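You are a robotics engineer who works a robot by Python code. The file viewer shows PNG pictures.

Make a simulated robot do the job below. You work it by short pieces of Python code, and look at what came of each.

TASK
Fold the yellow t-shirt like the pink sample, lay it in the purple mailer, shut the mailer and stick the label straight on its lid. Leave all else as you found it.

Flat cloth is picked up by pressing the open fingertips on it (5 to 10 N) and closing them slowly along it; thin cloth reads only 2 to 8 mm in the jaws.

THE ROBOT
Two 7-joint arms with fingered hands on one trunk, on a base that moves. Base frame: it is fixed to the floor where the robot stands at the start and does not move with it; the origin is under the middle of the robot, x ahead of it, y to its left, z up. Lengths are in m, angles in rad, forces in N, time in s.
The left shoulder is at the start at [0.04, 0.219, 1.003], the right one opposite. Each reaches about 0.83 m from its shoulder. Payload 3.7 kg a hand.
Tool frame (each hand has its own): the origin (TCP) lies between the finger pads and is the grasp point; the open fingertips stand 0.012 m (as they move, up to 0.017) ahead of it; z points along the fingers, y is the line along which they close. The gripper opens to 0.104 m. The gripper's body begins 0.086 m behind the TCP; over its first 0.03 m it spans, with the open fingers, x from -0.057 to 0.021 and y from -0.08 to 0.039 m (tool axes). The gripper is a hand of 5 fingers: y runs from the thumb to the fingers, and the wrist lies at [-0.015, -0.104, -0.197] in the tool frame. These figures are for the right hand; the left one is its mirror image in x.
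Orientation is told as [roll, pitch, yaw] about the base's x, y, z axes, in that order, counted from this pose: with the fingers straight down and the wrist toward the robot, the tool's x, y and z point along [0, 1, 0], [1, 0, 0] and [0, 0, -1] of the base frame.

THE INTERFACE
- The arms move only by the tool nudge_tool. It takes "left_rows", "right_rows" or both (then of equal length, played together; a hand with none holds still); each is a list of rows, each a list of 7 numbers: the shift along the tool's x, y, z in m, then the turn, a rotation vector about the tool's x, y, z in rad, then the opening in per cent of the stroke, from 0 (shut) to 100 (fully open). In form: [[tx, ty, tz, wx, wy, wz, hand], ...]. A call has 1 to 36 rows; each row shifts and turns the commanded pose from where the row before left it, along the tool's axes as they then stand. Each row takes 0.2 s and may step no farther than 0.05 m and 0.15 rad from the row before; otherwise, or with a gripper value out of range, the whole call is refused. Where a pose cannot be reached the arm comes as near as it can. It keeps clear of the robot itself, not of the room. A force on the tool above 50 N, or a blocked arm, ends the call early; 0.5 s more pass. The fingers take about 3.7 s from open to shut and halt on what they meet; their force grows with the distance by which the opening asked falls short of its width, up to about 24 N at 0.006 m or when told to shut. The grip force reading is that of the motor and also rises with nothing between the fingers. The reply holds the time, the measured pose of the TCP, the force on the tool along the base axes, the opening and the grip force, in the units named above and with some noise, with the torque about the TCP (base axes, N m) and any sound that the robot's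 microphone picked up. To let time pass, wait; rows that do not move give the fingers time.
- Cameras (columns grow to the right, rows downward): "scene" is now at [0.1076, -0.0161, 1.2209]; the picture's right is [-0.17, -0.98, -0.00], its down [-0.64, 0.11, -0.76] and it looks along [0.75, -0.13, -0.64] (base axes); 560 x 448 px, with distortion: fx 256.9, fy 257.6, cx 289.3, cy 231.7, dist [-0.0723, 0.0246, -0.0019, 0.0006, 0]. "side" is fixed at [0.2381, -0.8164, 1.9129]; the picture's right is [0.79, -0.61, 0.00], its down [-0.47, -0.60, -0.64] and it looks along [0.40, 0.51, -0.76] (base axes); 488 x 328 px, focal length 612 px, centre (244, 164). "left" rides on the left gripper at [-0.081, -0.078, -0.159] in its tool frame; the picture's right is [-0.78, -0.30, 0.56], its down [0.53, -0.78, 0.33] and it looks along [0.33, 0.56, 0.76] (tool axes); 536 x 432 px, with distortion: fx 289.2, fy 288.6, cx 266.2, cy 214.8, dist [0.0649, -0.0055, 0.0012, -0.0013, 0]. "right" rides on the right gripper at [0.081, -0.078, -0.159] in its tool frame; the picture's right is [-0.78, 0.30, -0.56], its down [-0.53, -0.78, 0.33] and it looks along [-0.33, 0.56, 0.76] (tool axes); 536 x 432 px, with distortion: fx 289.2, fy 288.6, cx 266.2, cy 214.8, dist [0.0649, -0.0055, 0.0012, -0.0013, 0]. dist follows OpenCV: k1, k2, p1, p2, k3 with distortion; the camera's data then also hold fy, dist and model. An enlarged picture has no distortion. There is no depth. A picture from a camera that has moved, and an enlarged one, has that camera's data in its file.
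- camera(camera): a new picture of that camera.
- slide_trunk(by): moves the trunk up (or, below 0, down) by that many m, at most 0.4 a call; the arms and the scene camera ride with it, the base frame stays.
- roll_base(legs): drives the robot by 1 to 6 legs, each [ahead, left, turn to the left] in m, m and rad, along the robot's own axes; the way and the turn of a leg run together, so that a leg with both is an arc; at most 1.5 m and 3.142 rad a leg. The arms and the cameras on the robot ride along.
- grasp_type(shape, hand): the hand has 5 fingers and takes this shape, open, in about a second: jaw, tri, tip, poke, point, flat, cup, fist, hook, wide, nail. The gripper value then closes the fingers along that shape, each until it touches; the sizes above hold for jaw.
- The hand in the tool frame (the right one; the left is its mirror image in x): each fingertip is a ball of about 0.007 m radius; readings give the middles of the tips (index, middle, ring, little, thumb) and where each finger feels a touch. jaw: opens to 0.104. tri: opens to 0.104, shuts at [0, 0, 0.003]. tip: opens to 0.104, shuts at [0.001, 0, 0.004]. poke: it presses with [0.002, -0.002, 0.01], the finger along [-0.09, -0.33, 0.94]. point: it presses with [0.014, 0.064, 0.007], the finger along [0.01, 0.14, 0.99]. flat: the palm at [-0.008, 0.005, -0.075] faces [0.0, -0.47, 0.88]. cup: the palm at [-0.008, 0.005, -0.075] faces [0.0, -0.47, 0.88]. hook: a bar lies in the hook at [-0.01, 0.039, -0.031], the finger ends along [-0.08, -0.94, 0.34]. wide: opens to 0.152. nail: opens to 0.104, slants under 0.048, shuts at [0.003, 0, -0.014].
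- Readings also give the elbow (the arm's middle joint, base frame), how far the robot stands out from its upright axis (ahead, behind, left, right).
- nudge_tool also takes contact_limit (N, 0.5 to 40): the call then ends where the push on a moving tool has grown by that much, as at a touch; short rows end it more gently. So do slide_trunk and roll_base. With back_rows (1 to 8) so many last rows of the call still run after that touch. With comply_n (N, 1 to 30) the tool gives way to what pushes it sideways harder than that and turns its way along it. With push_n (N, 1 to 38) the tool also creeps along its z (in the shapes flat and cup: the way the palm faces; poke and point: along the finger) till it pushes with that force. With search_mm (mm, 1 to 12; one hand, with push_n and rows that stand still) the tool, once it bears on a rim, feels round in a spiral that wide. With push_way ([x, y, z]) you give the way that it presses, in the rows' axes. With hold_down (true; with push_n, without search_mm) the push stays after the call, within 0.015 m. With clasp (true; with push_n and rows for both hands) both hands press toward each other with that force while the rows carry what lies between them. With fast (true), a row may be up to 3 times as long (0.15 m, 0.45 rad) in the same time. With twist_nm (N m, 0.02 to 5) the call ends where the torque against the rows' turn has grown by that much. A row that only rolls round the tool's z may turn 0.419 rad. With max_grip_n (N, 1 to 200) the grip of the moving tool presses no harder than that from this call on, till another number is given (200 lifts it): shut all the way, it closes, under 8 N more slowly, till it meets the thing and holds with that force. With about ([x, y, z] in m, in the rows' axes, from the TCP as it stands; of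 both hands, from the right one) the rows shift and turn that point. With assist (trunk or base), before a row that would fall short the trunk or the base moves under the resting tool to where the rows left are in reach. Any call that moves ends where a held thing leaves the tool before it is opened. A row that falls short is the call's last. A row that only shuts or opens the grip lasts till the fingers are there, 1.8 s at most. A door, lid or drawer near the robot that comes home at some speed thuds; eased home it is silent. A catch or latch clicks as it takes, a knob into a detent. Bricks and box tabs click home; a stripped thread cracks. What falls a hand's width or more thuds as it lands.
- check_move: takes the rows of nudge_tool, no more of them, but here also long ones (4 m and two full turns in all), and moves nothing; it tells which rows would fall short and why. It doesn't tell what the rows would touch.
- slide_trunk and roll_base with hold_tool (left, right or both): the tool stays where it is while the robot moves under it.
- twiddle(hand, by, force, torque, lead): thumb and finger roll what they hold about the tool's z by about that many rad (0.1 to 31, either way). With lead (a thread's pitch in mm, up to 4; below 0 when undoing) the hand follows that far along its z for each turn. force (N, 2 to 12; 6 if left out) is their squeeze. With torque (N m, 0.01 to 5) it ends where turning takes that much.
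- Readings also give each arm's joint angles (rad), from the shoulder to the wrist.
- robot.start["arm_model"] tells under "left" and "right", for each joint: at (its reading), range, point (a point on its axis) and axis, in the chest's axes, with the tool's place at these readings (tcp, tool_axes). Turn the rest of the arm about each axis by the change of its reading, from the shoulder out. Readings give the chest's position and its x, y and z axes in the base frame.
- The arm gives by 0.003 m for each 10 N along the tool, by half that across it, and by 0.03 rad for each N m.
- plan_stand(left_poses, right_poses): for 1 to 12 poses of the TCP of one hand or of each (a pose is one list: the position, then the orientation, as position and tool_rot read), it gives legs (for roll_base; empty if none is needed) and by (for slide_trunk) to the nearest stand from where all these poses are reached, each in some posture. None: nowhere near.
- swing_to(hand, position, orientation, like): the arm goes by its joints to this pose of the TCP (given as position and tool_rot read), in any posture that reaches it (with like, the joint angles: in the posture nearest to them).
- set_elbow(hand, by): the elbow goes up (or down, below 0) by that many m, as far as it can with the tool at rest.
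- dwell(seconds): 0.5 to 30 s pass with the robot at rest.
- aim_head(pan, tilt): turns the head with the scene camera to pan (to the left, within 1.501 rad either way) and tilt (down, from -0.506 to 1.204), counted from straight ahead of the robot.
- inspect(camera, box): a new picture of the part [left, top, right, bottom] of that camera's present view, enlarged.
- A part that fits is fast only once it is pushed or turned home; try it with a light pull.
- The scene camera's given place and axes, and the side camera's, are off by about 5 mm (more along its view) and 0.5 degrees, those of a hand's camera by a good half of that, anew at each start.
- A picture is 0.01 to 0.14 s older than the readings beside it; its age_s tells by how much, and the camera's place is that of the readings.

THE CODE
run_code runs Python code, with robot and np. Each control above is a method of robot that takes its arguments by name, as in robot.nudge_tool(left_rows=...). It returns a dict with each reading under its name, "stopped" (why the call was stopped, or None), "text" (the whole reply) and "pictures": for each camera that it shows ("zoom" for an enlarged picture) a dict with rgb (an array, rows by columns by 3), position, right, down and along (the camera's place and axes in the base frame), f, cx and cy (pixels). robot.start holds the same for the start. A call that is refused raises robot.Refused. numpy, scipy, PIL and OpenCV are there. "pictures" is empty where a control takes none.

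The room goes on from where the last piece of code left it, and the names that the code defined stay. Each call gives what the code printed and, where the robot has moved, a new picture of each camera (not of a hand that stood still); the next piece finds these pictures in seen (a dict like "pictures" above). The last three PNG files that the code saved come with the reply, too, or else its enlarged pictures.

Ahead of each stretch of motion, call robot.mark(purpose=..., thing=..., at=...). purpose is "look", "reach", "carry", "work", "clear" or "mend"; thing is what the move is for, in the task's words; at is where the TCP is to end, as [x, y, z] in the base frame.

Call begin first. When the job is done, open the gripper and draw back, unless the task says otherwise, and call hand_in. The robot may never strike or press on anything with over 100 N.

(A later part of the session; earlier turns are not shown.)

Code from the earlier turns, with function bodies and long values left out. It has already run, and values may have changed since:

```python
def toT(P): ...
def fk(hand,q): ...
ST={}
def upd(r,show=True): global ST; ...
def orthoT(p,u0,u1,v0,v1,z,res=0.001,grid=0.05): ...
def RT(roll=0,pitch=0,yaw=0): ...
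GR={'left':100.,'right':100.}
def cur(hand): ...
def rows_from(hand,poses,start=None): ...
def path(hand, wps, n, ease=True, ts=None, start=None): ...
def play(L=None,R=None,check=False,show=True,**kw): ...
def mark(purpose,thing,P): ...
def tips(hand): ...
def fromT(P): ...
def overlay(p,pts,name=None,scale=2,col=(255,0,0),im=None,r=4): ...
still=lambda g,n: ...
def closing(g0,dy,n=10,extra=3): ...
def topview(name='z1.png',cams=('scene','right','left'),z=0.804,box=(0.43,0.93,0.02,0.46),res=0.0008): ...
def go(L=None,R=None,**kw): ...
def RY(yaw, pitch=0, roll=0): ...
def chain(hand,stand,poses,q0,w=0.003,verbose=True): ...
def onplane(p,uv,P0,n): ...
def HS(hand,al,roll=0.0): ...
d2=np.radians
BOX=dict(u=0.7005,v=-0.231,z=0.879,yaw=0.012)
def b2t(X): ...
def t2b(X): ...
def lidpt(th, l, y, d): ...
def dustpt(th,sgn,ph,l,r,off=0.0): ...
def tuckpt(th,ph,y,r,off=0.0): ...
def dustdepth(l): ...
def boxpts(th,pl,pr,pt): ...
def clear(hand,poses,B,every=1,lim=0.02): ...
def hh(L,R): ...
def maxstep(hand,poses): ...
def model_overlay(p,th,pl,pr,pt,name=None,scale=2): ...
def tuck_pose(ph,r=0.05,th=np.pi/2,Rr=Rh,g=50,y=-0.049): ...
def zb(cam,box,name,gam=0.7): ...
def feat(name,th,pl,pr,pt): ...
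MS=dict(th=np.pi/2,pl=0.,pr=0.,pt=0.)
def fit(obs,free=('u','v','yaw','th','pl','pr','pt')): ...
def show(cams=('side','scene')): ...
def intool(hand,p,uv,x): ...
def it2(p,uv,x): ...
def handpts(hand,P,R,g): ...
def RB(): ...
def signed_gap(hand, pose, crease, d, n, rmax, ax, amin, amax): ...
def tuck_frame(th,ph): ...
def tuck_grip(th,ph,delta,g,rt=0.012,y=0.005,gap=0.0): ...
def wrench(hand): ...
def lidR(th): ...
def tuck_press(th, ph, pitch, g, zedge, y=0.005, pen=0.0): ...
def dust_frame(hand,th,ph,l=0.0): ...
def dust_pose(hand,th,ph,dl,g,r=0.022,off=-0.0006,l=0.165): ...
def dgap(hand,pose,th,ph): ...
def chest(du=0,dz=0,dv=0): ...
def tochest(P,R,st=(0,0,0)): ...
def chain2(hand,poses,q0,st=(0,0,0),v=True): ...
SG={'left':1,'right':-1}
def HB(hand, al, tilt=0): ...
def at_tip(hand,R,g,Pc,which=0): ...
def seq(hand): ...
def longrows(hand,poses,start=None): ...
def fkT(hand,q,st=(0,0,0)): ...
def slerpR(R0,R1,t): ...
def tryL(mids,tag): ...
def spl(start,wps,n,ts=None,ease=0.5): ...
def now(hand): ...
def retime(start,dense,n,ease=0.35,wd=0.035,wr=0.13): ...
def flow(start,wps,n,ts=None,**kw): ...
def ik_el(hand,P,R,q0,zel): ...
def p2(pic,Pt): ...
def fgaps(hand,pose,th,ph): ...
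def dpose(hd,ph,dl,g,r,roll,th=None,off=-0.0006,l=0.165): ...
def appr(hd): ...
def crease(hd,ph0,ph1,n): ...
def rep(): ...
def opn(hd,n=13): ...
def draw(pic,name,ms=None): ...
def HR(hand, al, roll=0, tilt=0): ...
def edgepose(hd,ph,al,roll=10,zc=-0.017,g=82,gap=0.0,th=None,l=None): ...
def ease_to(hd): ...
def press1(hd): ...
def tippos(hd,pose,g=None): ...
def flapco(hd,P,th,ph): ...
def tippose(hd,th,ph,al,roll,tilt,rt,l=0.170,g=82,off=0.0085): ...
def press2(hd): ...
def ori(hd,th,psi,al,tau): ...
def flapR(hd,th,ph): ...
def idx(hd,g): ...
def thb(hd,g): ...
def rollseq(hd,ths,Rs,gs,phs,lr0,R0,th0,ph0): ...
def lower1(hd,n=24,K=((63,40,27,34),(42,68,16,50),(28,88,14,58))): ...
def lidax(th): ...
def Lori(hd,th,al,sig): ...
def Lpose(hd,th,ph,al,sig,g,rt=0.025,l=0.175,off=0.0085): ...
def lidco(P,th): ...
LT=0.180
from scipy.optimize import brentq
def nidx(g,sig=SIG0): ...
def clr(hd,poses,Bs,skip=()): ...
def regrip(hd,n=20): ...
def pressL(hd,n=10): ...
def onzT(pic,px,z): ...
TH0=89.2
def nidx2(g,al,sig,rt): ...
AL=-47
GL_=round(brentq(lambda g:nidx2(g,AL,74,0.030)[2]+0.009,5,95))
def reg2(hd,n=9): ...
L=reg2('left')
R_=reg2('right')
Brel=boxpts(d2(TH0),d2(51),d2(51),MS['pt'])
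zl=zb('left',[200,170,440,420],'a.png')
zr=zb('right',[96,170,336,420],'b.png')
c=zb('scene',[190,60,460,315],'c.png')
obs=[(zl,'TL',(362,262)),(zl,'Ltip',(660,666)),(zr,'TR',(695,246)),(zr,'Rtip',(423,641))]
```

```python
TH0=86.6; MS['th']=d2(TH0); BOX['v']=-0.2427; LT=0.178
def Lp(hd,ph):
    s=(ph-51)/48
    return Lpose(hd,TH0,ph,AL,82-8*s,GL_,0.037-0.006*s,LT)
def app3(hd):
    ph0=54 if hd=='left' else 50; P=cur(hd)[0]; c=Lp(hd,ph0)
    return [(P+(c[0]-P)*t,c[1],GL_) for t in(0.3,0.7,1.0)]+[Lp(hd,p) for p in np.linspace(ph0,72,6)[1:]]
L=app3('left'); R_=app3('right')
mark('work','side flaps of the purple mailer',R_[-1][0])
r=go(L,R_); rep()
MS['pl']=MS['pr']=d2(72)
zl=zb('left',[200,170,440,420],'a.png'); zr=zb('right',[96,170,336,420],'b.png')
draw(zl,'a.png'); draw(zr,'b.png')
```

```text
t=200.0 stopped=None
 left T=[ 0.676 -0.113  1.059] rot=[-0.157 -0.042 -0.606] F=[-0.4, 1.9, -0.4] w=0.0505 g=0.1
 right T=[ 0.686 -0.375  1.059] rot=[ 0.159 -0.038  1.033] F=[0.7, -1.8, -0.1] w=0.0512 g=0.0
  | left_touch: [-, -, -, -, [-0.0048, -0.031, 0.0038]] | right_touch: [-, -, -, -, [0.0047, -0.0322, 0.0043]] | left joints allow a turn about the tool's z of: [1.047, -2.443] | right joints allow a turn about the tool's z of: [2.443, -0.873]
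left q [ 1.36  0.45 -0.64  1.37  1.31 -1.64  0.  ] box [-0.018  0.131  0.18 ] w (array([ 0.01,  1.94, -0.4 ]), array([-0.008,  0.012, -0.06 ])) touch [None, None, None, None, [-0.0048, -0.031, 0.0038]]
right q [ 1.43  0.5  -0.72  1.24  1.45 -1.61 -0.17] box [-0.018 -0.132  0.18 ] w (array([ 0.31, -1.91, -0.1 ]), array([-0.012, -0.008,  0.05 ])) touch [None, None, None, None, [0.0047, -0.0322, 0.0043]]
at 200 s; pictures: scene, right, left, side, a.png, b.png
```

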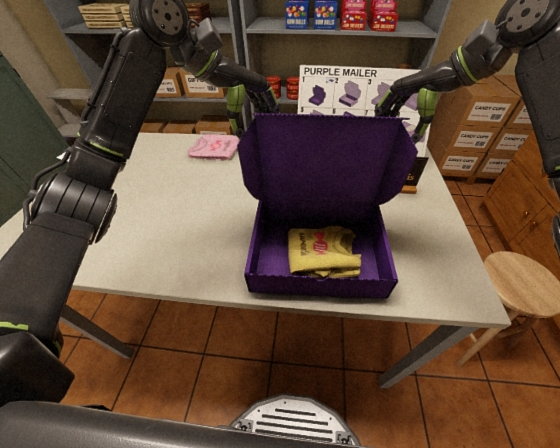

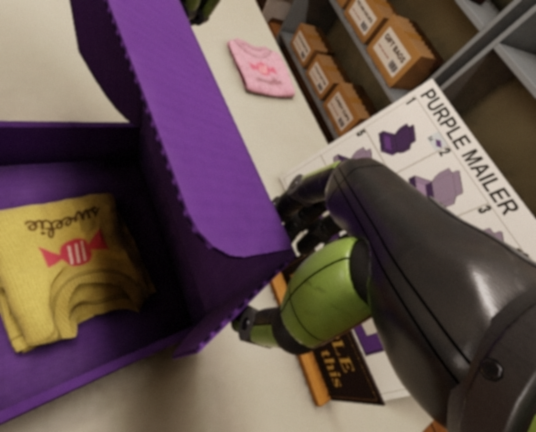

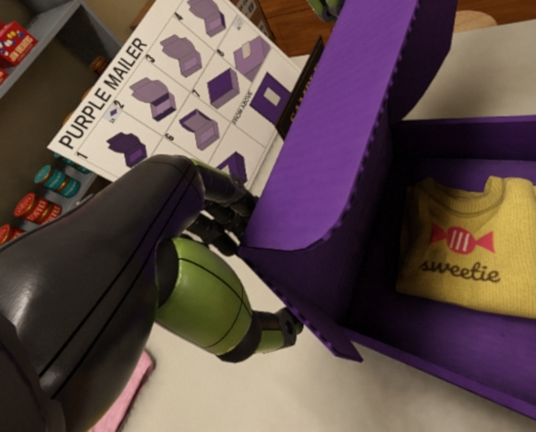

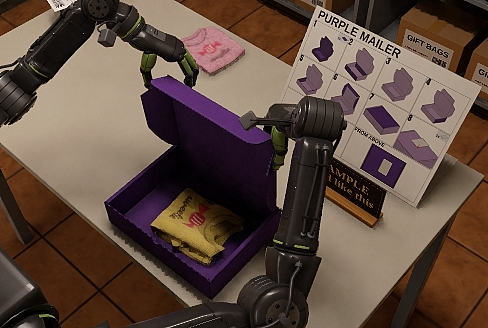

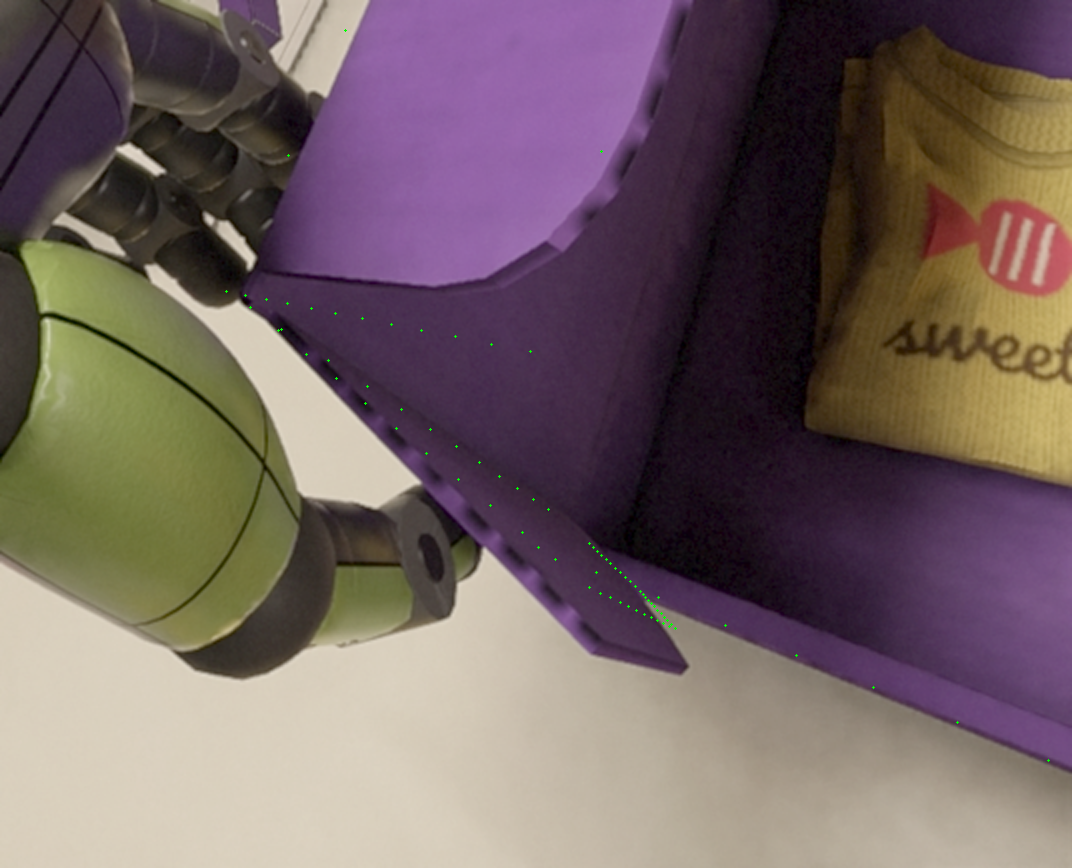

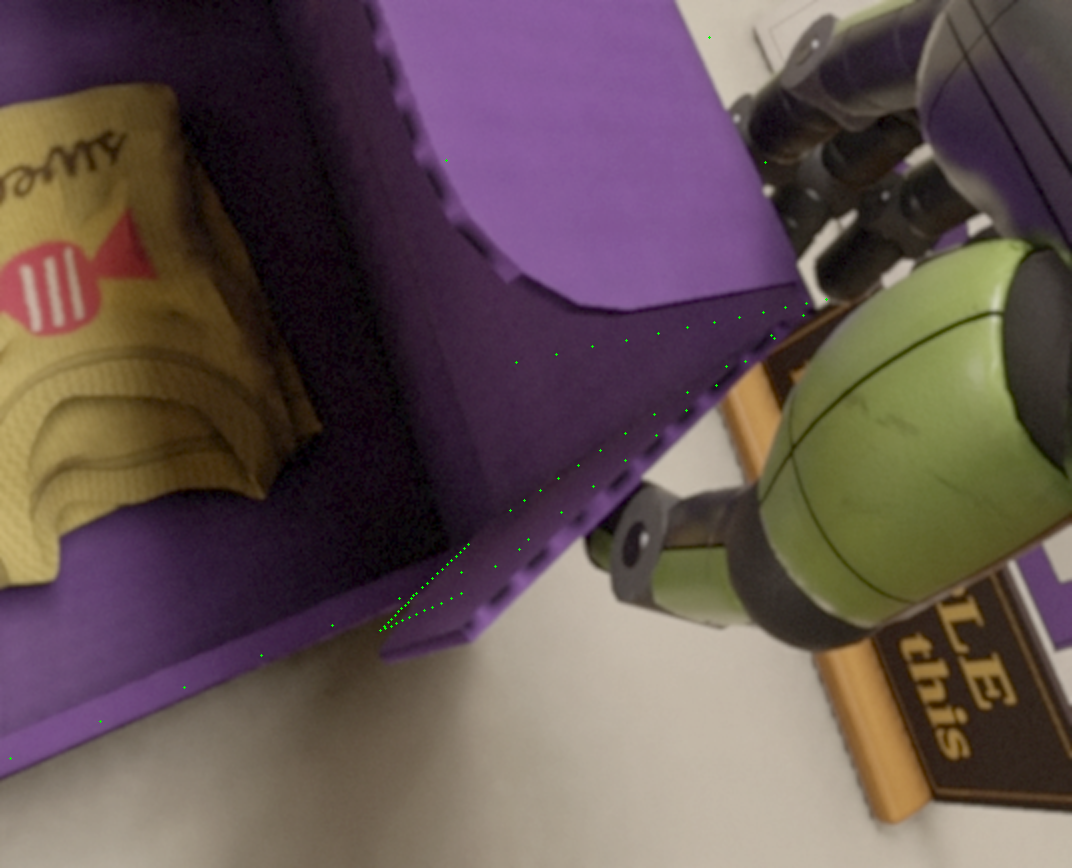

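```python
fit([(zl,'TL',(246,296)),(zl,'Ltip',(594,648)),(zr,'TR',(812,308)),(zr,'Rtip',(470,634))],free=('v','th','pl','pr'))
print(ST['left_fingertips'][4],ST['right_fingertips'][4],thb('left',GL_))
MS['th']=d2(TH0); BOX['v']=-0.2427
def Lp2(hd,ph):
    s=(ph-51)/48
    return Lpose(hd,TH0,ph,AL,82-8*s,GL_,0.037-0.006*s,LT,off=0.004-0.001*s)
L=[Lp2('left',p) for p in np.linspace(68,98,8)]; R_=[Lp2('right',p) for p in np.linspace(68,98,8)]
print(lidco(L[-1][0]+L[-1][1]@idx('left',GL_),TH0))
clr('left',L[-1:],boxpts(d2(TH0),d2(98),d2(98),MS['pt']),skip=('thumb tip','index tip'))
r=go(L,R_); rep()
print(ST['left_fingertips'][4],ST['right_fingertips'][4])
MS['pl']=MS['pr']=d2(98)
zl=zb('left',[200,170,440,420],'a.png'); zr=zb('right',[96,170,336,420],'b.png'); c=zb('scene',[190,60,460,315],'c.png')
draw(zl,'a.png'); draw(zr,'b.png'); draw(c,'c.png')
```

```text
u 0.6993 v -0.2426 yaw 2.1 | th 85.4 pl 65.7 pr 65.9 pt 65.0 {'TL0': 0.6, 'Ltip1': 2.4, 'TR2': 1.4, 'Rtip3': 0.7}
[0.0003, -0.0346, 0.0023] [-0.0009, -0.0335, 0.0027] [ 0.    -0.033  0.003]
[ 0.179  0.083 -0.009]
left {'lid': (0.0078, 'index mid', 0), 'Lflap': (0.0015, 'thumb mid', 0), 'tuck': (0.0038, 'thumb base', 0)}
t=202.3 stopped=None
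 left T=[ 0.676 -0.132  1.059] rot=[-0.231 -0.044 -0.614] F=[-1.4, 4.5, -0.7] w=0.0502 g=0.0
 right T=[ 0.684 -0.354  1.059] rot=[ 0.232 -0.037  1.035] F=[1.2, -4.8, 0.4] w=0.0505 g=0.0
  | left_touch: [-, -, -, -, [-0.0017, -0.0294, 0.0033]] | right_touch: [-, -, -, -, [0.0022, -0.0282, 0.0036]] | left joints allow a turn about the tool's z of: [1.047, -2.269] | right joints allow a turn about the tool's z of: [2.443, -0.873]
left q [ 1.36  0.41 -0.63  1.32  1.34 -1.64  0.02] box [-0.019  0.112  0.18 ] w (array([-0.42,  4.69, -0.7 ]), array([-0.026, -0.025, -0.1  ])) touch [None, None, None, None, [-0.0017, -0.0294, 0.0033]]
right q [ 1.43  0.46 -0.71  1.2   1.48 -1.61 -0.14] box [-0.019 -0.111  0.18 ] w (array([ 0.16, -4.95,  0.4 ]), array([-0.022, -0.006,  0.09 ])) touch [None, None, None, None, [0.0022, -0.0282, 0.0036]]
[-0.0001, -0.034, 0.003] [-0.0008, -0.0333, 0.0031]
at 203 s; pictures: scene, right, left, side, a.png, b.png, c.png
```

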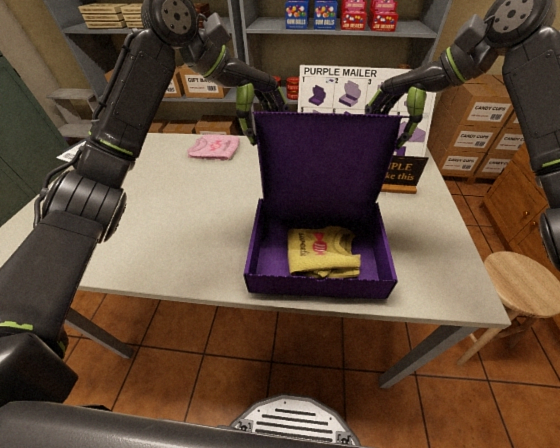

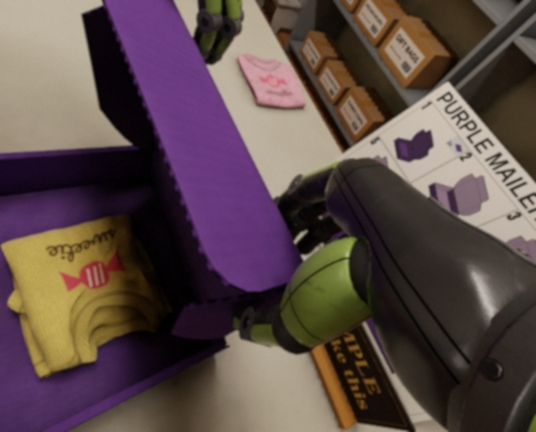

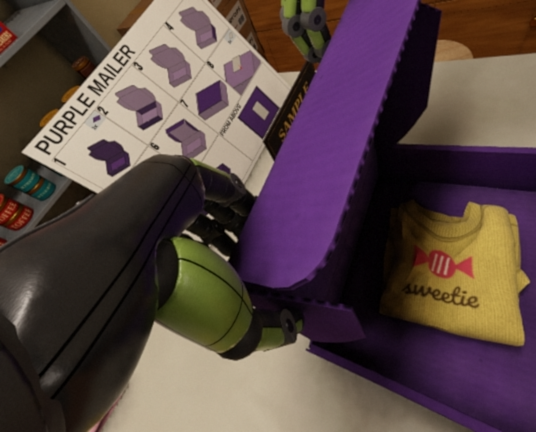

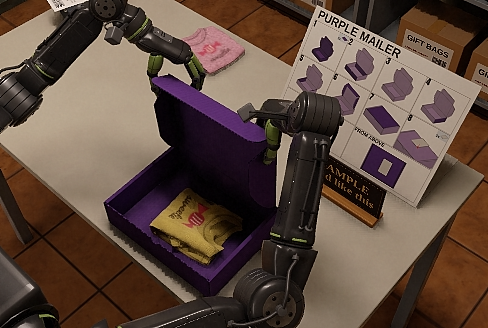

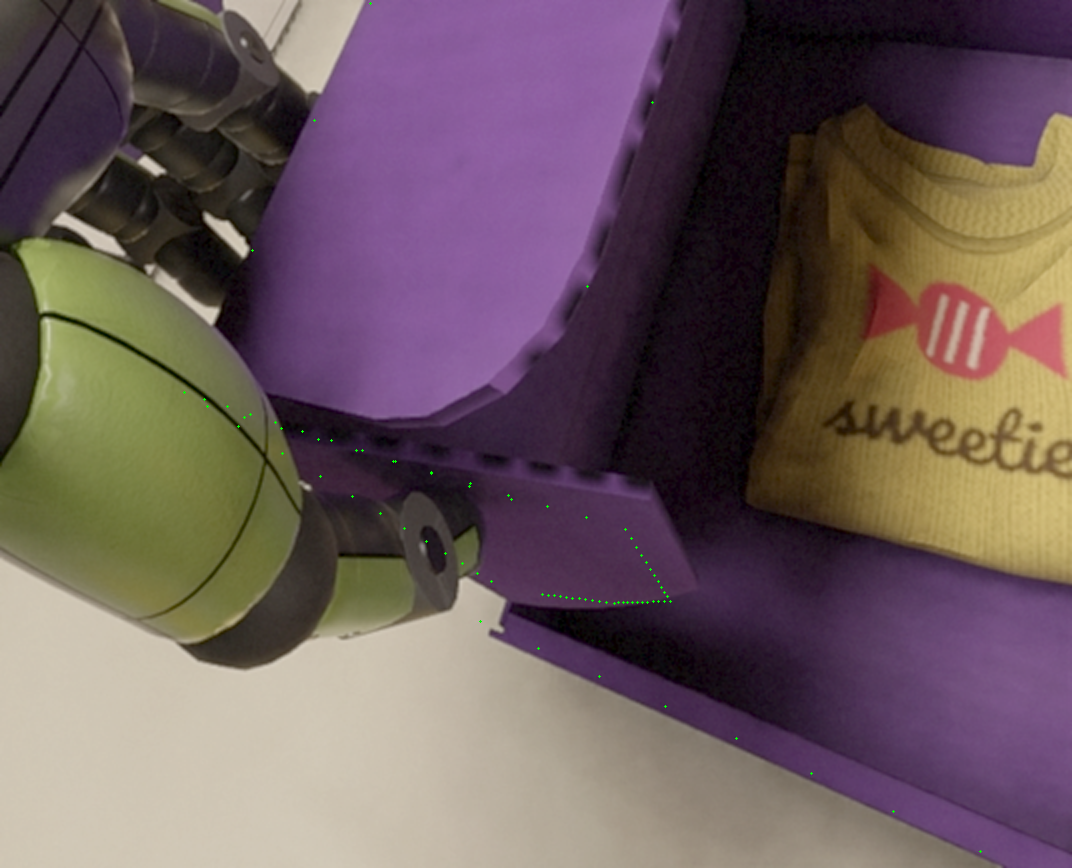

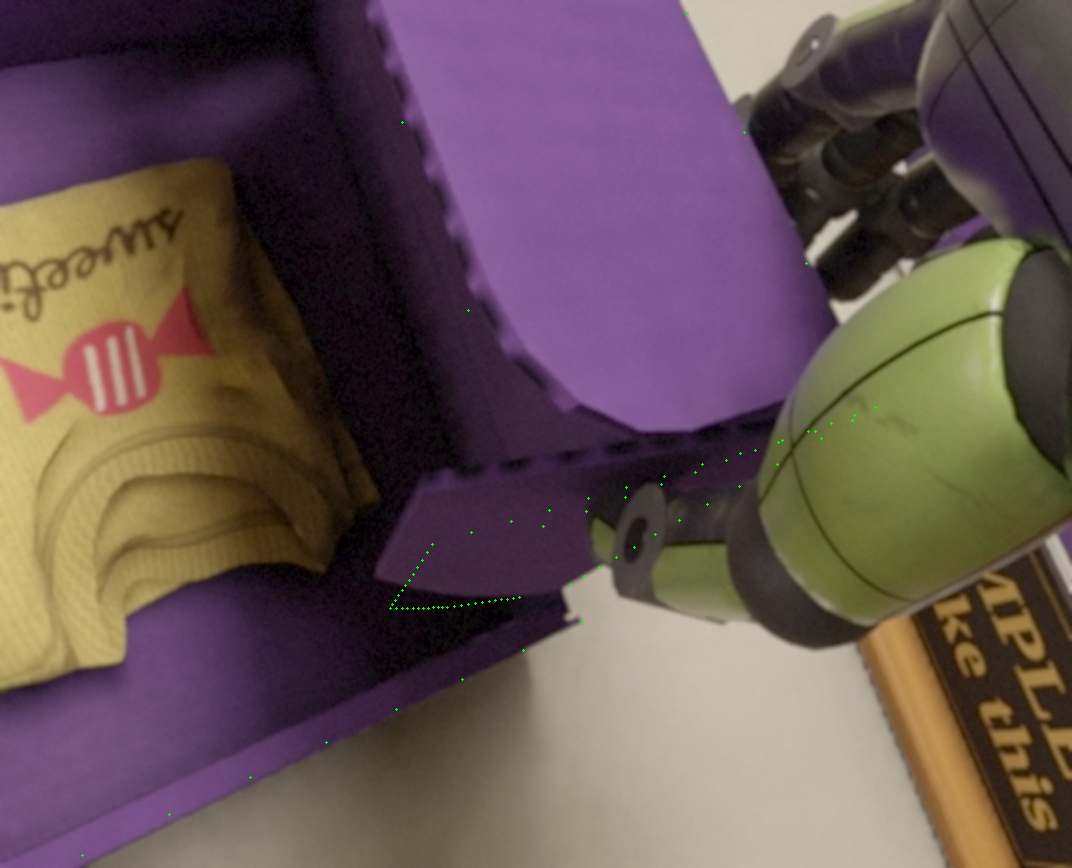

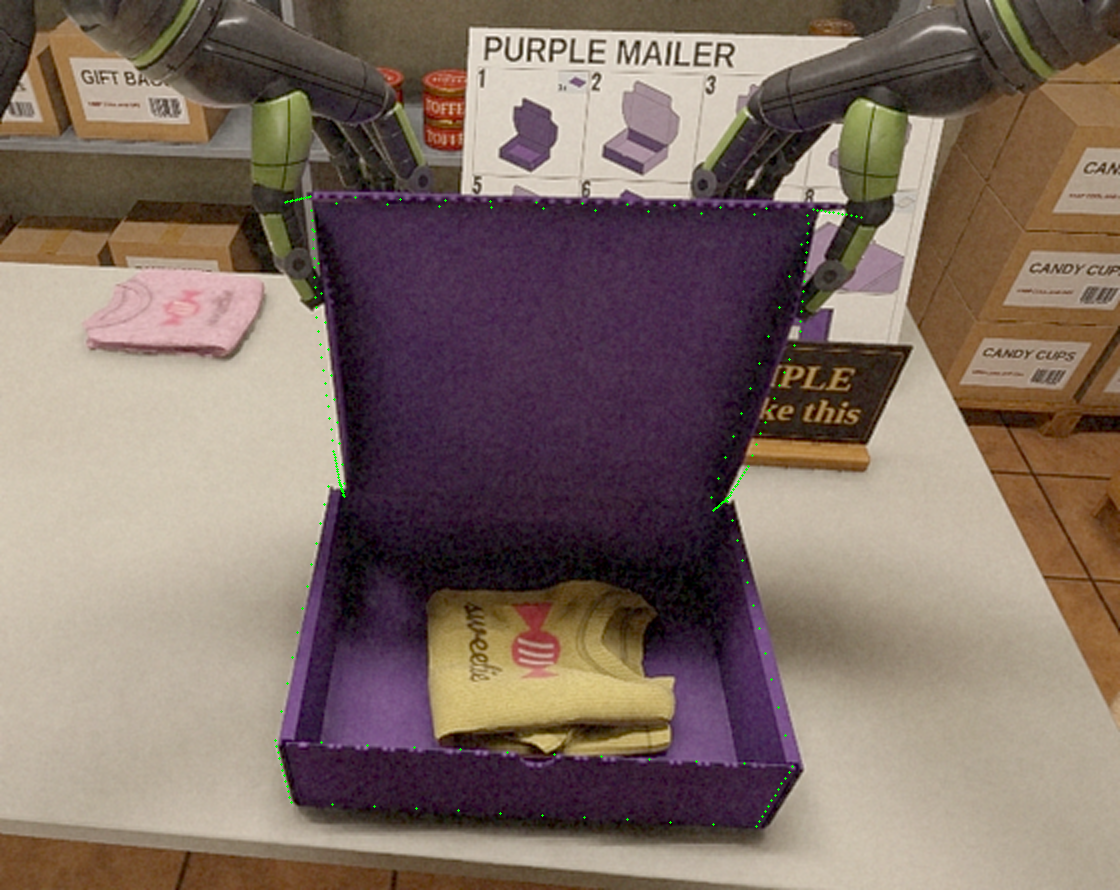

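```python
def Ldown(hd,th):
    f=(TH0-th)/(TH0-20)
    sig=74.2-32*(0.35*f+0.65*f*f)
    l=LT-0.0015*min(1,(TH0-th)/8)-0.003*(74.2-sig)/32
    return Lpose(hd,th,98,AL,sig,GL_,0.0311,l,off=0.003+0.0012*min(1,f*4)+0.001*f)
tA=[85.8,84.3,82.2,79.5,76.5,73.5,70.5,68,66.5]
tB=list(66.5-(66.5-21)*(0.6*np.arange(1,16)/15+0.4*(0.5-0.5*np.cos(np.pi*np.arange(1,16)/15))))
L=[Ldown('left',t) for t in tA+tB]; R_=[Ldown('right',t) for t in tA+tB]
print(maxstep('left',L)); clr('left',L,[boxpts(d2(t),d2(100),d2(100),MS['pt']) for t in tA+tB],skip=('thumb tip','index tip'))
r=robot.check_move(left_rows=rows_from('left',L),right_rows=rows_from('right',R_)); print(r['text'][:200])
k=len(tA)
mark('work','lid of the purple mailer',R_[k-1][0])
r=go(L[:k],R_[:k]); rep()
MS['th']=d2(tA[-1]); MS['pl']=MS['pr']=d2(100)
c=zb('scene',[190,80,460,315],'c.png'); b=zb('side',[90,40,320,310],'b.png'); draw(c,'c.png'); draw(b,'b.png')
```

```text
(np.float64(0.011), np.float64(0.046))
left {'lid': (0.0078, 'index mid', 0), 'Lflap': (0.0026, 'thumb mid', 0), 'tuck': (0.0038, 'thumb base', 0)}
every row is in reach
left fingertips at the last pose, as now bent (base frame): [[0.554, -0.07, 0.952], [0.567, -0.059, 0.955], [0.578, -0.047, 0.961], [0.582, -0.035, 0.974], [0.532, -0.023, 0.912]
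t=204.9 stopped=None
 left T=[ 0.616 -0.135  1.041] rot=[-0.058 -0.272 -0.651] F=[0.3, 2.9, 1.5] w=0.0495 g=0.1
 right T=[ 0.624 -0.357  1.041] rot=[ 0.063 -0.281  1.075] F=[0.2, -3.1, 1.7] w=0.0502 g=0.0
  | left_touch: [[-0.0097, 0.0277, 0.0057], -, -, -, [-0.0039, -0.0267, 0.0044]] | right_touch: [-, -, -, -, [0.0031, -0.0266, 0.0038]] | left joints allow a turn about the tool's z of: [2.967, -3.316] | right joints allow a turn about the tool's z of: [3.491, -2.618]
left q [ 1.12  0.6  -0.56  1.88  1.26 -1.44  0.15] box [-0.08   0.111  0.162] w (array([0.9 , 2.77, 1.5 ]), array([ 0.018,  0.037, -0.06 ])) touch [[-0.0097, 0.0277, 0.0057], None, None, None, [-0.0039, -0.0267, 0.0044]]
right q [ 1.13  0.7  -0.58  1.78  1.44 -1.38 -0.04] box [-0.08  -0.111  0.162] w (array([-0.46, -3.07,  1.7 ]), array([-0.115,  0.035,  0.03 ])) touch [None, None, None, None, [0.0031, -0.0266, 0.0038]]
at 205 s; pictures: scene, right, left, side, c.png, b.png
```

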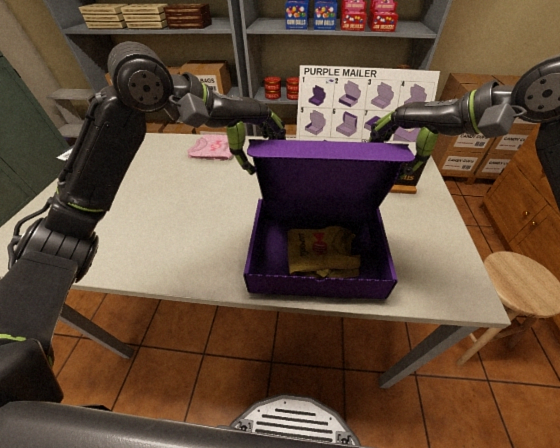

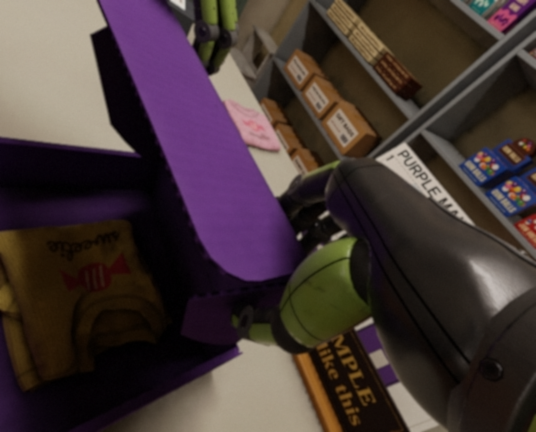

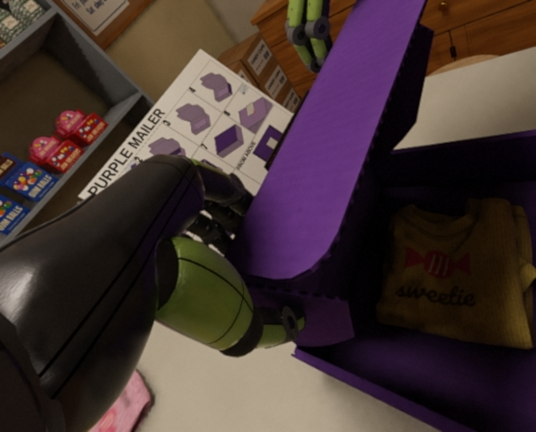

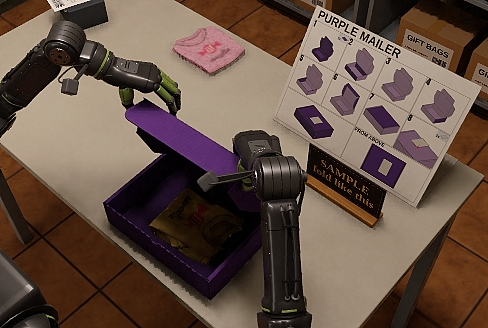

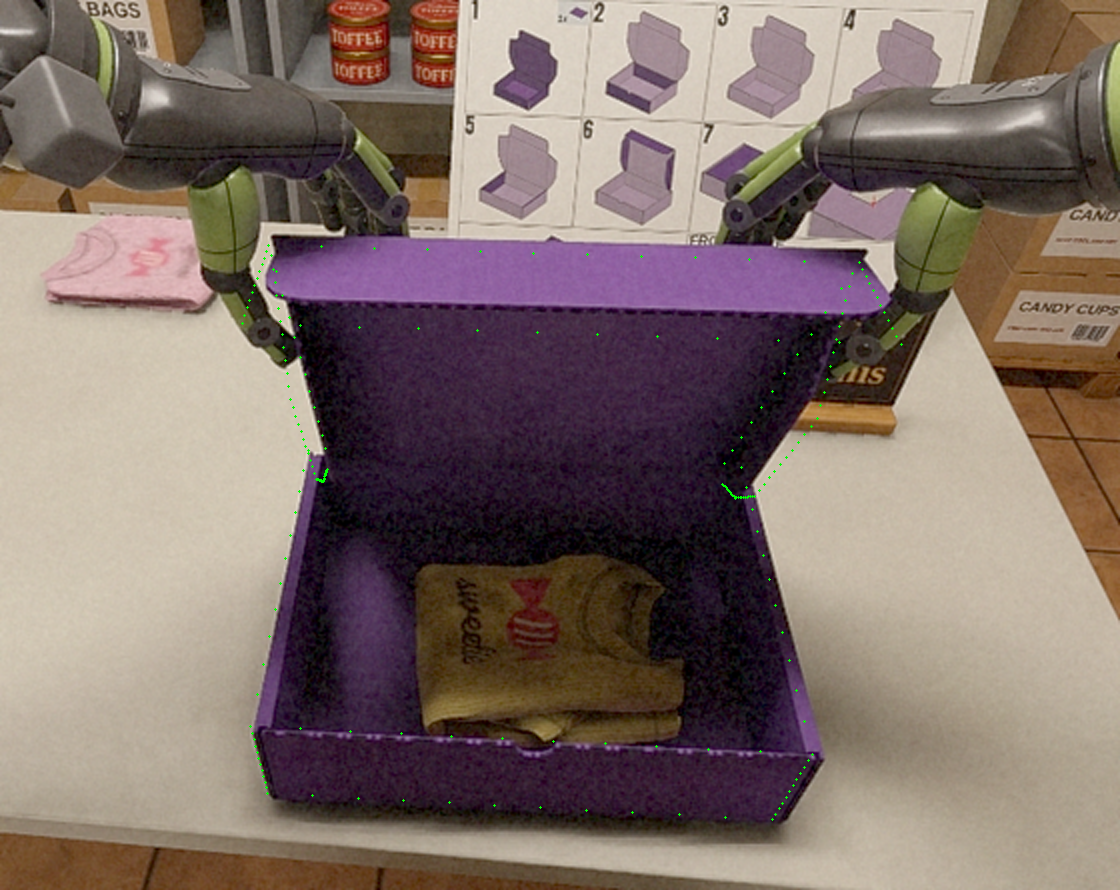

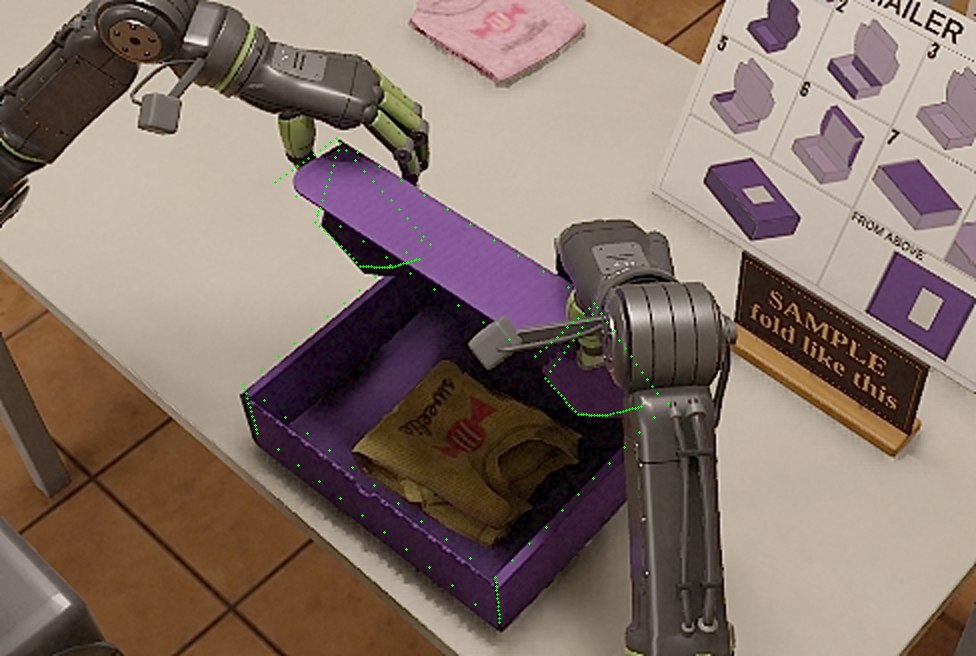

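```python
mark('work','lid of the purple mailer',R_[-1][0])
r=go(L[k:],R_[k:]); rep()
MS['th']=d2(21); MS['pl']=MS['pr']=d2(100); MS['pt']=d2(61)
c=zb('scene',[200,150,450,330],'c.png'); b=zb('side',[80,100,320,310],'b.png'); draw(c,'c.png'); draw(b,'b.png')
```

```text
t=208.4 stopped=None
 left T=[ 0.528 -0.136  0.935] rot=[ 0.262 -0.691 -1.026] F=[-0.7, 2.4, 0.9] w=0.0495 g=0.1
 right T=[ 0.537 -0.363  0.935] rot=[-0.269 -0.693  1.461] F=[0.2, -2.2, 1.2] w=0.0502 g=0.1
  | left_touch: [[-0.0085, 0.0275, 0.0073], -, -, -, [-0.0016, -0.0276, 0.0045]] | right_touch: [[0.0092, 0.0281, 0.007], -, -, -, [0.0018, -0.0267, 0.0052]] | left joints allow a turn about the tool's z of: [4.363, -0.698] | right joints allow a turn about the tool's z of: [1.047, -3.142]
left q [ 0.28  0.9  -0.37  2.3   1.29 -0.62 -0.43] box [-0.167  0.113  0.056] w (array([-0.18,  2.49,  0.9 ]), array([-0.008,  0.012, -0.02 ])) touch [[-0.0085, 0.0275, 0.0073], None, None, None, [-0.0016, -0.0276, 0.0045]]
right q [ 0.24  0.93 -0.23  2.16  1.72 -0.72 -0.83] box [-0.167 -0.114  0.056] w (array([-0.27, -2.19,  1.2 ]), array([-0.088,  0.019, -0.04 ])) touch [[0.0092, 0.0281, 0.007], None, None, None, [0.0018, -0.0267, 0.0052]]
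at 208 s; pictures: scene, right, left, side, c.png, b.png
```

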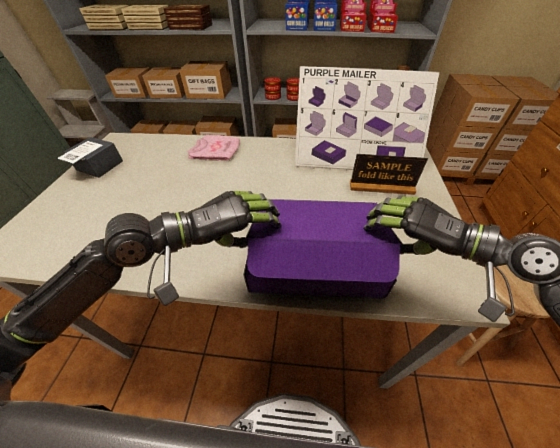

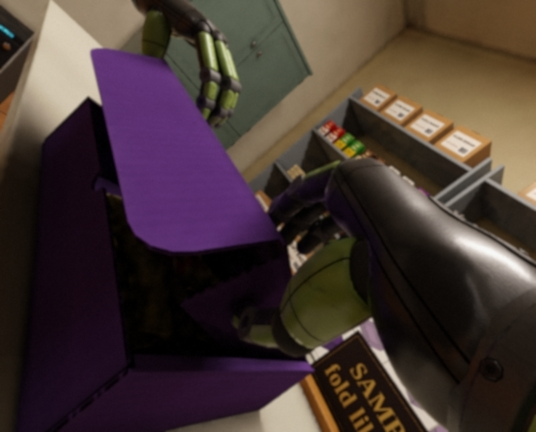

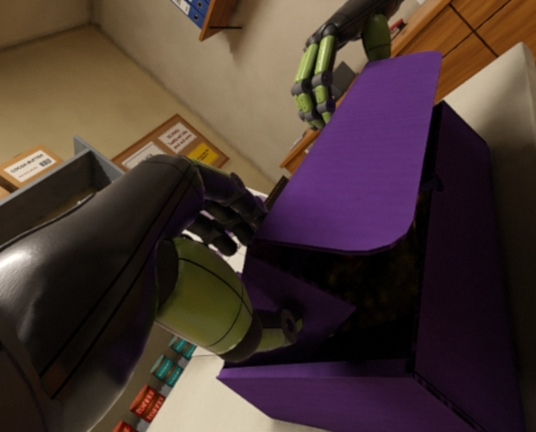

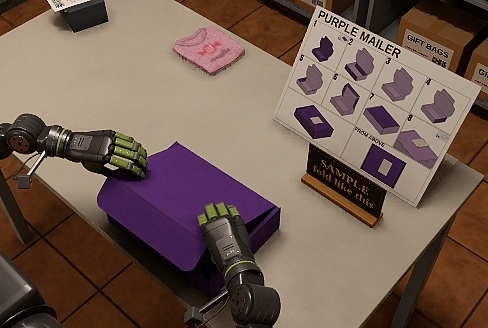

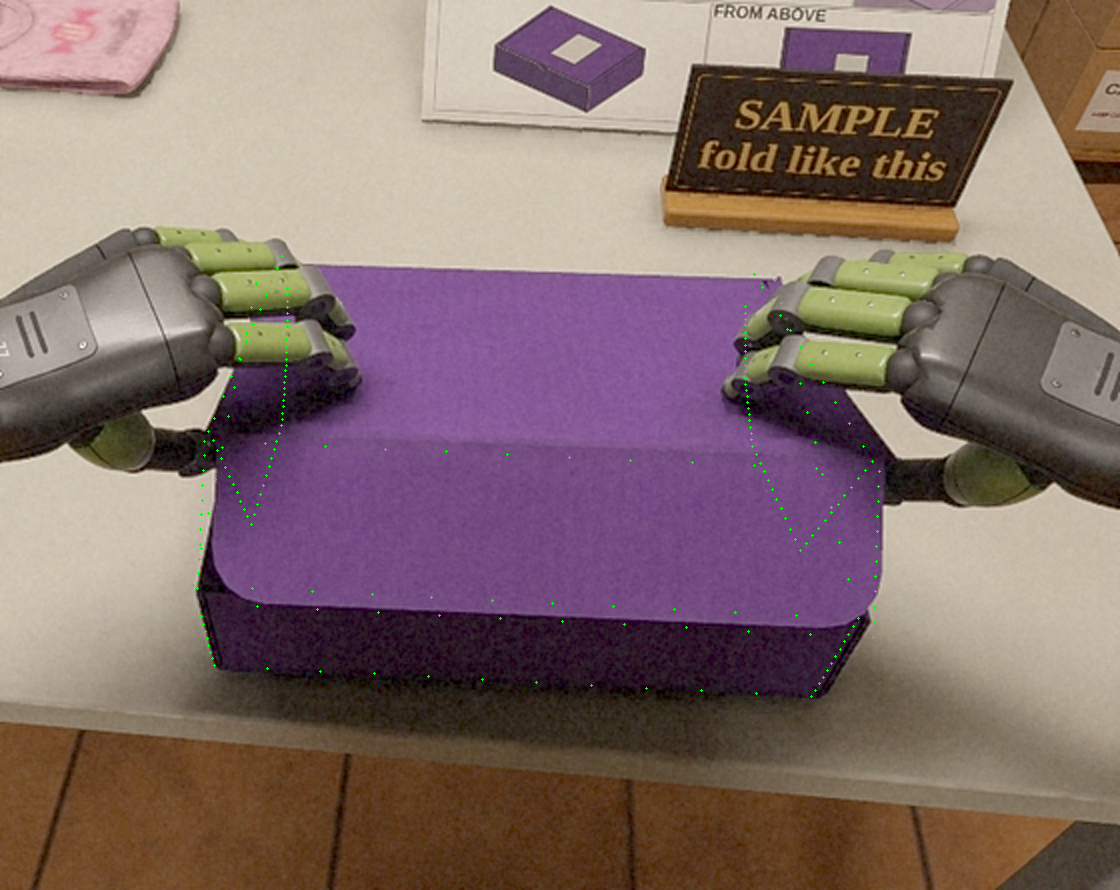

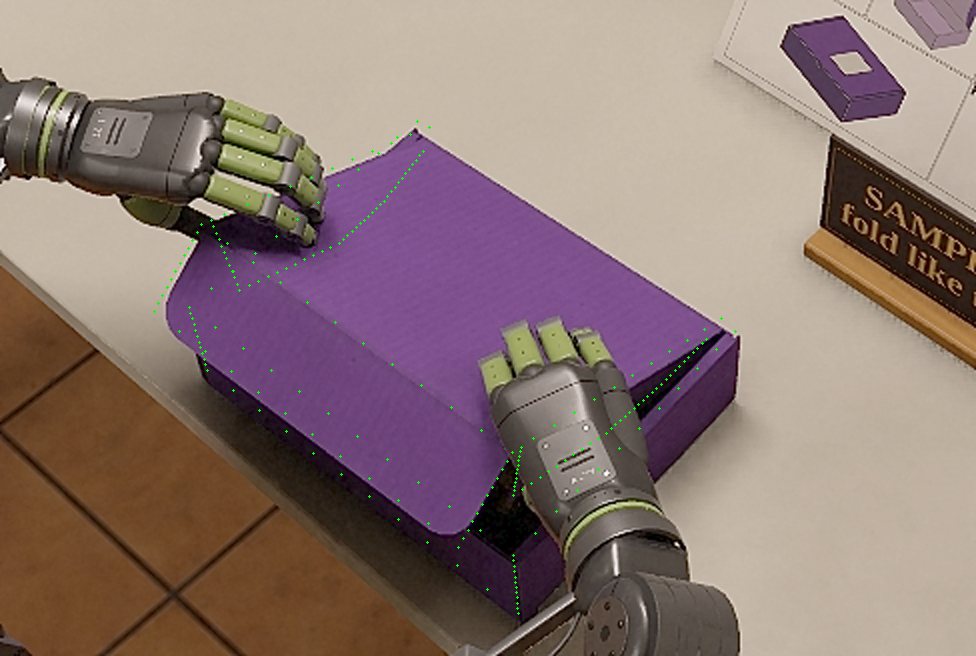

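```python
zl=zb('left',[220,30,536,420],'a.png'); zr=zb('right',[0,30,316,420],'b.png')
draw(zl,'a.png'); draw(zr,'b.png')
def RBx(pitch,yaw=0,roll=0): return RB()@RY(d2(yaw),d2(pitch),d2(roll))
print('pitch -15:',(RB().T@RBx(-15)).T.round(2).tolist(),'yaw -60 pitch -20:',(RB().T@RBx(-20,-60)).T.round(2).tolist())
print(t2b(tuckpt(d2(21),d2(90),0,0.05,0.0085)),t2b(tuckpt(d2(21),d2(90),0,0.05,0)))
def tk(th,pt,pitch=-16,y=0.0,r=0.052,g=100,off=0.006,yaw=0):
    R=RBx(pitch,yaw); C=tuckpt(d2(th),d2(pt),y,r,off)
    return (C-R@thb('right',g),R,g)
S=[tk(21,60,off=0.015),tk(21,80),tk(20,106),tk(14,106)]
for p,(t,pt) in zip(S,[(21,60),(21,80),(20,106),(14,106)]):
    print(t2b(p[0]),end=' '); clr('right',[p],boxpts(d2(t),d2(90),d2(90),d2(pt)),skip=('thumb tip',))
for st in[(0,0,0),(0,0.12,0),(-0.12,0,0)]:
    P0,R0=cur('right'); pre=[(P0+(S[0][0]-P0)*t,slerpR(R0,S[0][1],t)) for t in np.linspace(0,1,7)]
    q,e=chain2('right',[('',p[0],p[1]) for p in pre+S],ST['right_joint angles'],st=st,v=False); print(st,round(e,4),'q4max',q[:,3].max().round(2),q[-4].round(2),q[-1].round(2))
```

```text
pitch -15: [[-0.0, 1.0, 0.0], [0.97, -0.0, 0.26], [0.26, -0.0, -0.97]] yaw -60 pitch -20: [[0.87, 0.5, 0.0], [0.47, -0.81, 0.34], [0.17, -0.3, -0.94]]
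[-0.229  0.     0.034] [-0.221  0.     0.031]
[-0.197  0.     0.076] right {'lid': (0.0247, 'index tip', 0), 'tuck': (0.0259, 'thumb mid', 0)}
[-0.179 -0.     0.056] right {'lid': (0.012, 'index tip', 0), 'tuck': (0.0136, 'thumb mid', 0)}
[-0.158  0.     0.042] right {'lid': (0.0043, 'thumb base', 0), 'tuck': (0.0024, 'thumb base', 0)}
[-0.159 -0.     0.02 ] right {'lid': (-0.0015, 'index tip', 0), 'tuck': (-0.0026, 'thumb base', 0), 'walls': (0.0137, 'thumb mid', 0)}
(0, 0, 0) 0.01 q4max 2.48 [ 0.37 -0.37 -0.64  2.37 -0.62 -1.98  0.13] [ 0.26 -0.28 -0.58  2.25 -0.52 -1.73  0.22]
(0, 0.12, 0) 0.0001 q4max 2.39 [-0.13 -0.37 -0.57  2.29 -0.65 -1.39  0.11] [-0.1  -0.32 -0.46  2.1  -0.56 -1.2   0.19]
(-0.12, 0, 0) 0.0 q4max 2.11 [ 0.8   0.02 -0.66  1.99 -0.03 -1.86  0.63] [ 0.73  0.06 -0.68  1.84 -0.05 -1.63  0.65]
at 208 s; pictures: a.png, b.png
```

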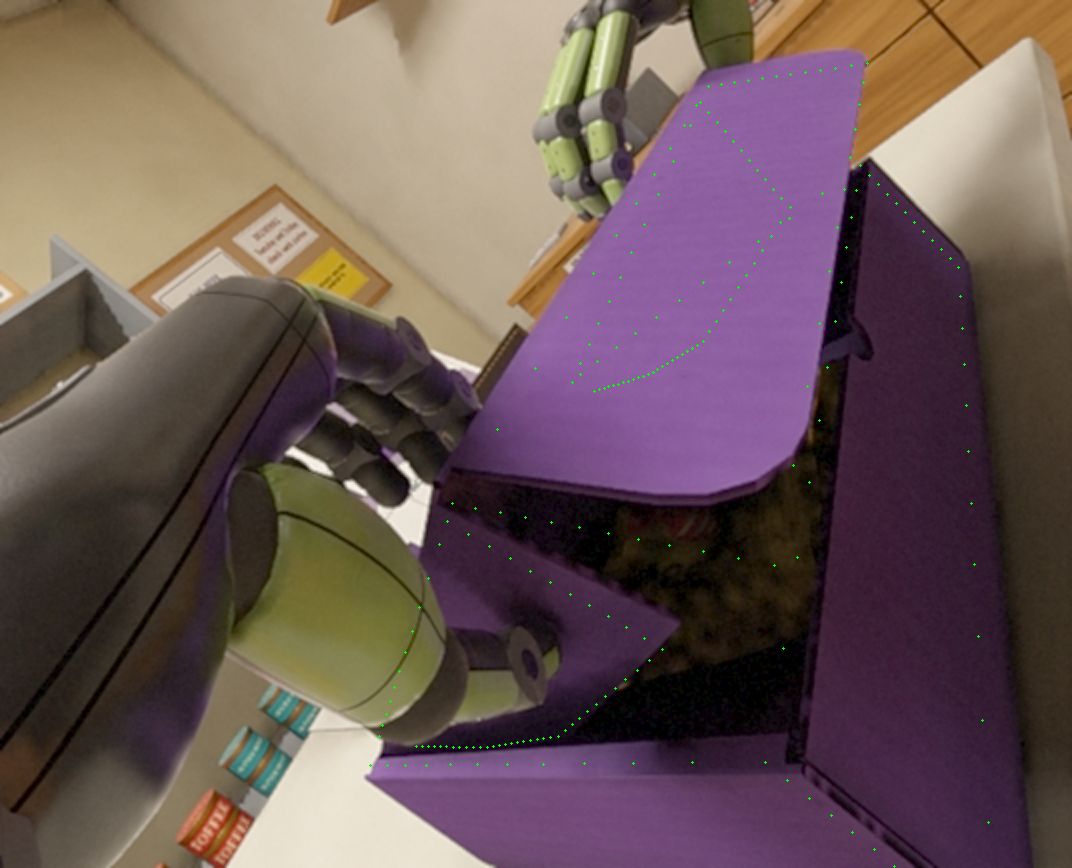

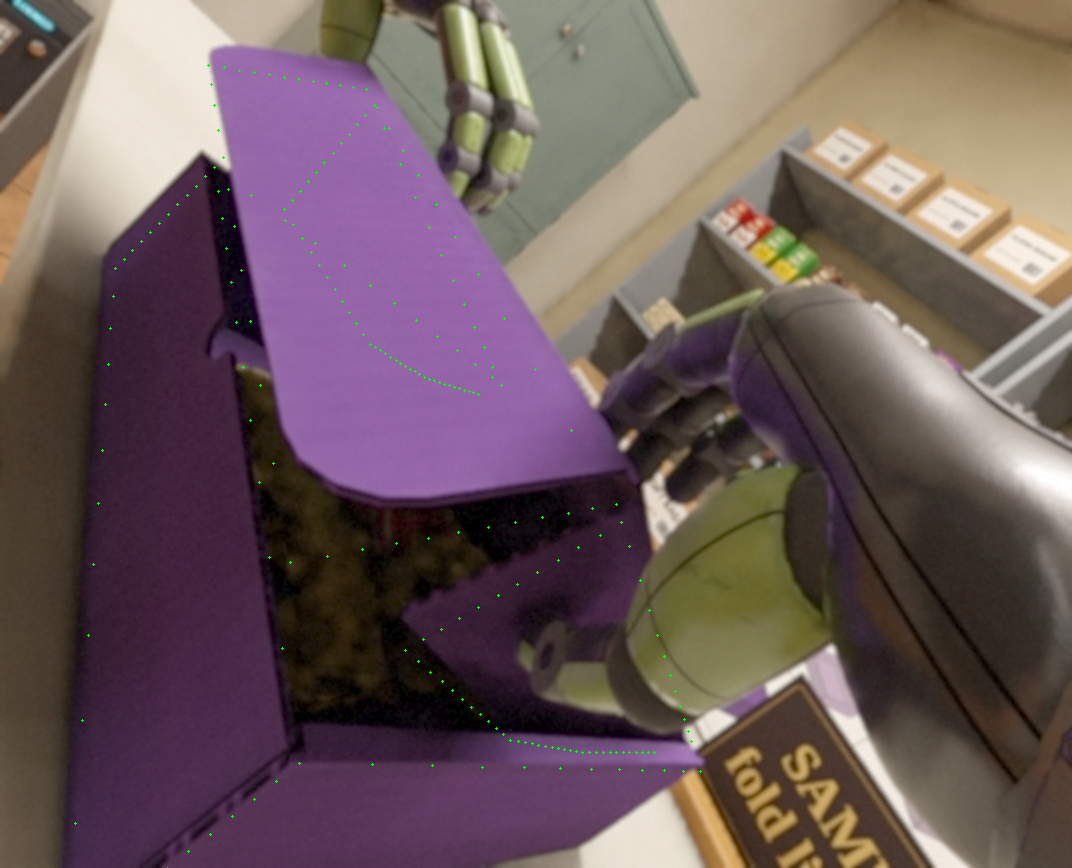

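```python
Pb={hd:cur(hd)[0].copy() for hd in('left','right')}
mark('work','lid of the purple mailer',cur('right')[0])
r=robot.roll_base(legs=[[-0.15,0,0]],hold_tool='both'); upd(r); print(r['stopped']); rep()
print({hd:(cur(hd)[0]-Pb[hd]).round(4) for hd in Pb}, toT(np.array(ST['chest position'])),ST['robot x, y, heading'])
zl=zb('left',[220,30,536,420],'a.png'); zr=zb('right',[0,30,316,420],'b.png'); c=zb('scene',[200,110,430,280],'c.png')
MS['th']=d2(22.3); draw(zl,'a.png'); draw(zr,'b.png'); draw(c,'c.png')
```

```text
t=212.2 stopped=None
 left T=[ 0.526 -0.134  0.933] rot=[ 0.26  -0.688 -1.021] F=[-0.2, 2.9, 0.0] w=0.0498 g=0.0
 right T=[ 0.535 -0.361  0.934] rot=[-0.267 -0.691  1.466] F=[0.7, -2.7, 1.3] w=0.0498 g=0.0
  | left_touch: [[-0.0091, 0.0285, 0.0067], -, -, -, [-0.002, -0.0283, 0.0049]] | right_touch: [[0.009, 0.0278, 0.0063], -, -, -, [0.0029, -0.0284, 0.0048]]
None
left q [ 0.68  0.63 -0.51  1.71  1.53 -0.76 -0.8 ] box [-0.169  0.115  0.054] w (array([0.42, 2.88, 0.  ]), array([ 0.038,  0.033, -0.02 ])) touch [[-0.0091, 0.0285, 0.0067], None, None, None, [-0.002, -0.0283, 0.0049]]
right q [ 0.7   0.63 -0.41  1.55  1.75 -0.94 -1.06] box [-0.169 -0.112  0.055] w (array([ 0.12, -2.79,  1.3 ]), array([-0.029,  0.006, -0.06 ])) touch [[0.009, 0.0278, 0.0063], None, None, None, [0.0029, -0.0284, 0.0048]]
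{'left': array([-0.002,  0.002, -0.002]), 'right': array([-0.002,  0.002, -0.001])} [-0.042 -0.227  1.102] [0.0024, -0.2309, 0.173]
at 212 s; pictures: scene, side, a.png, b.png, c.png
```

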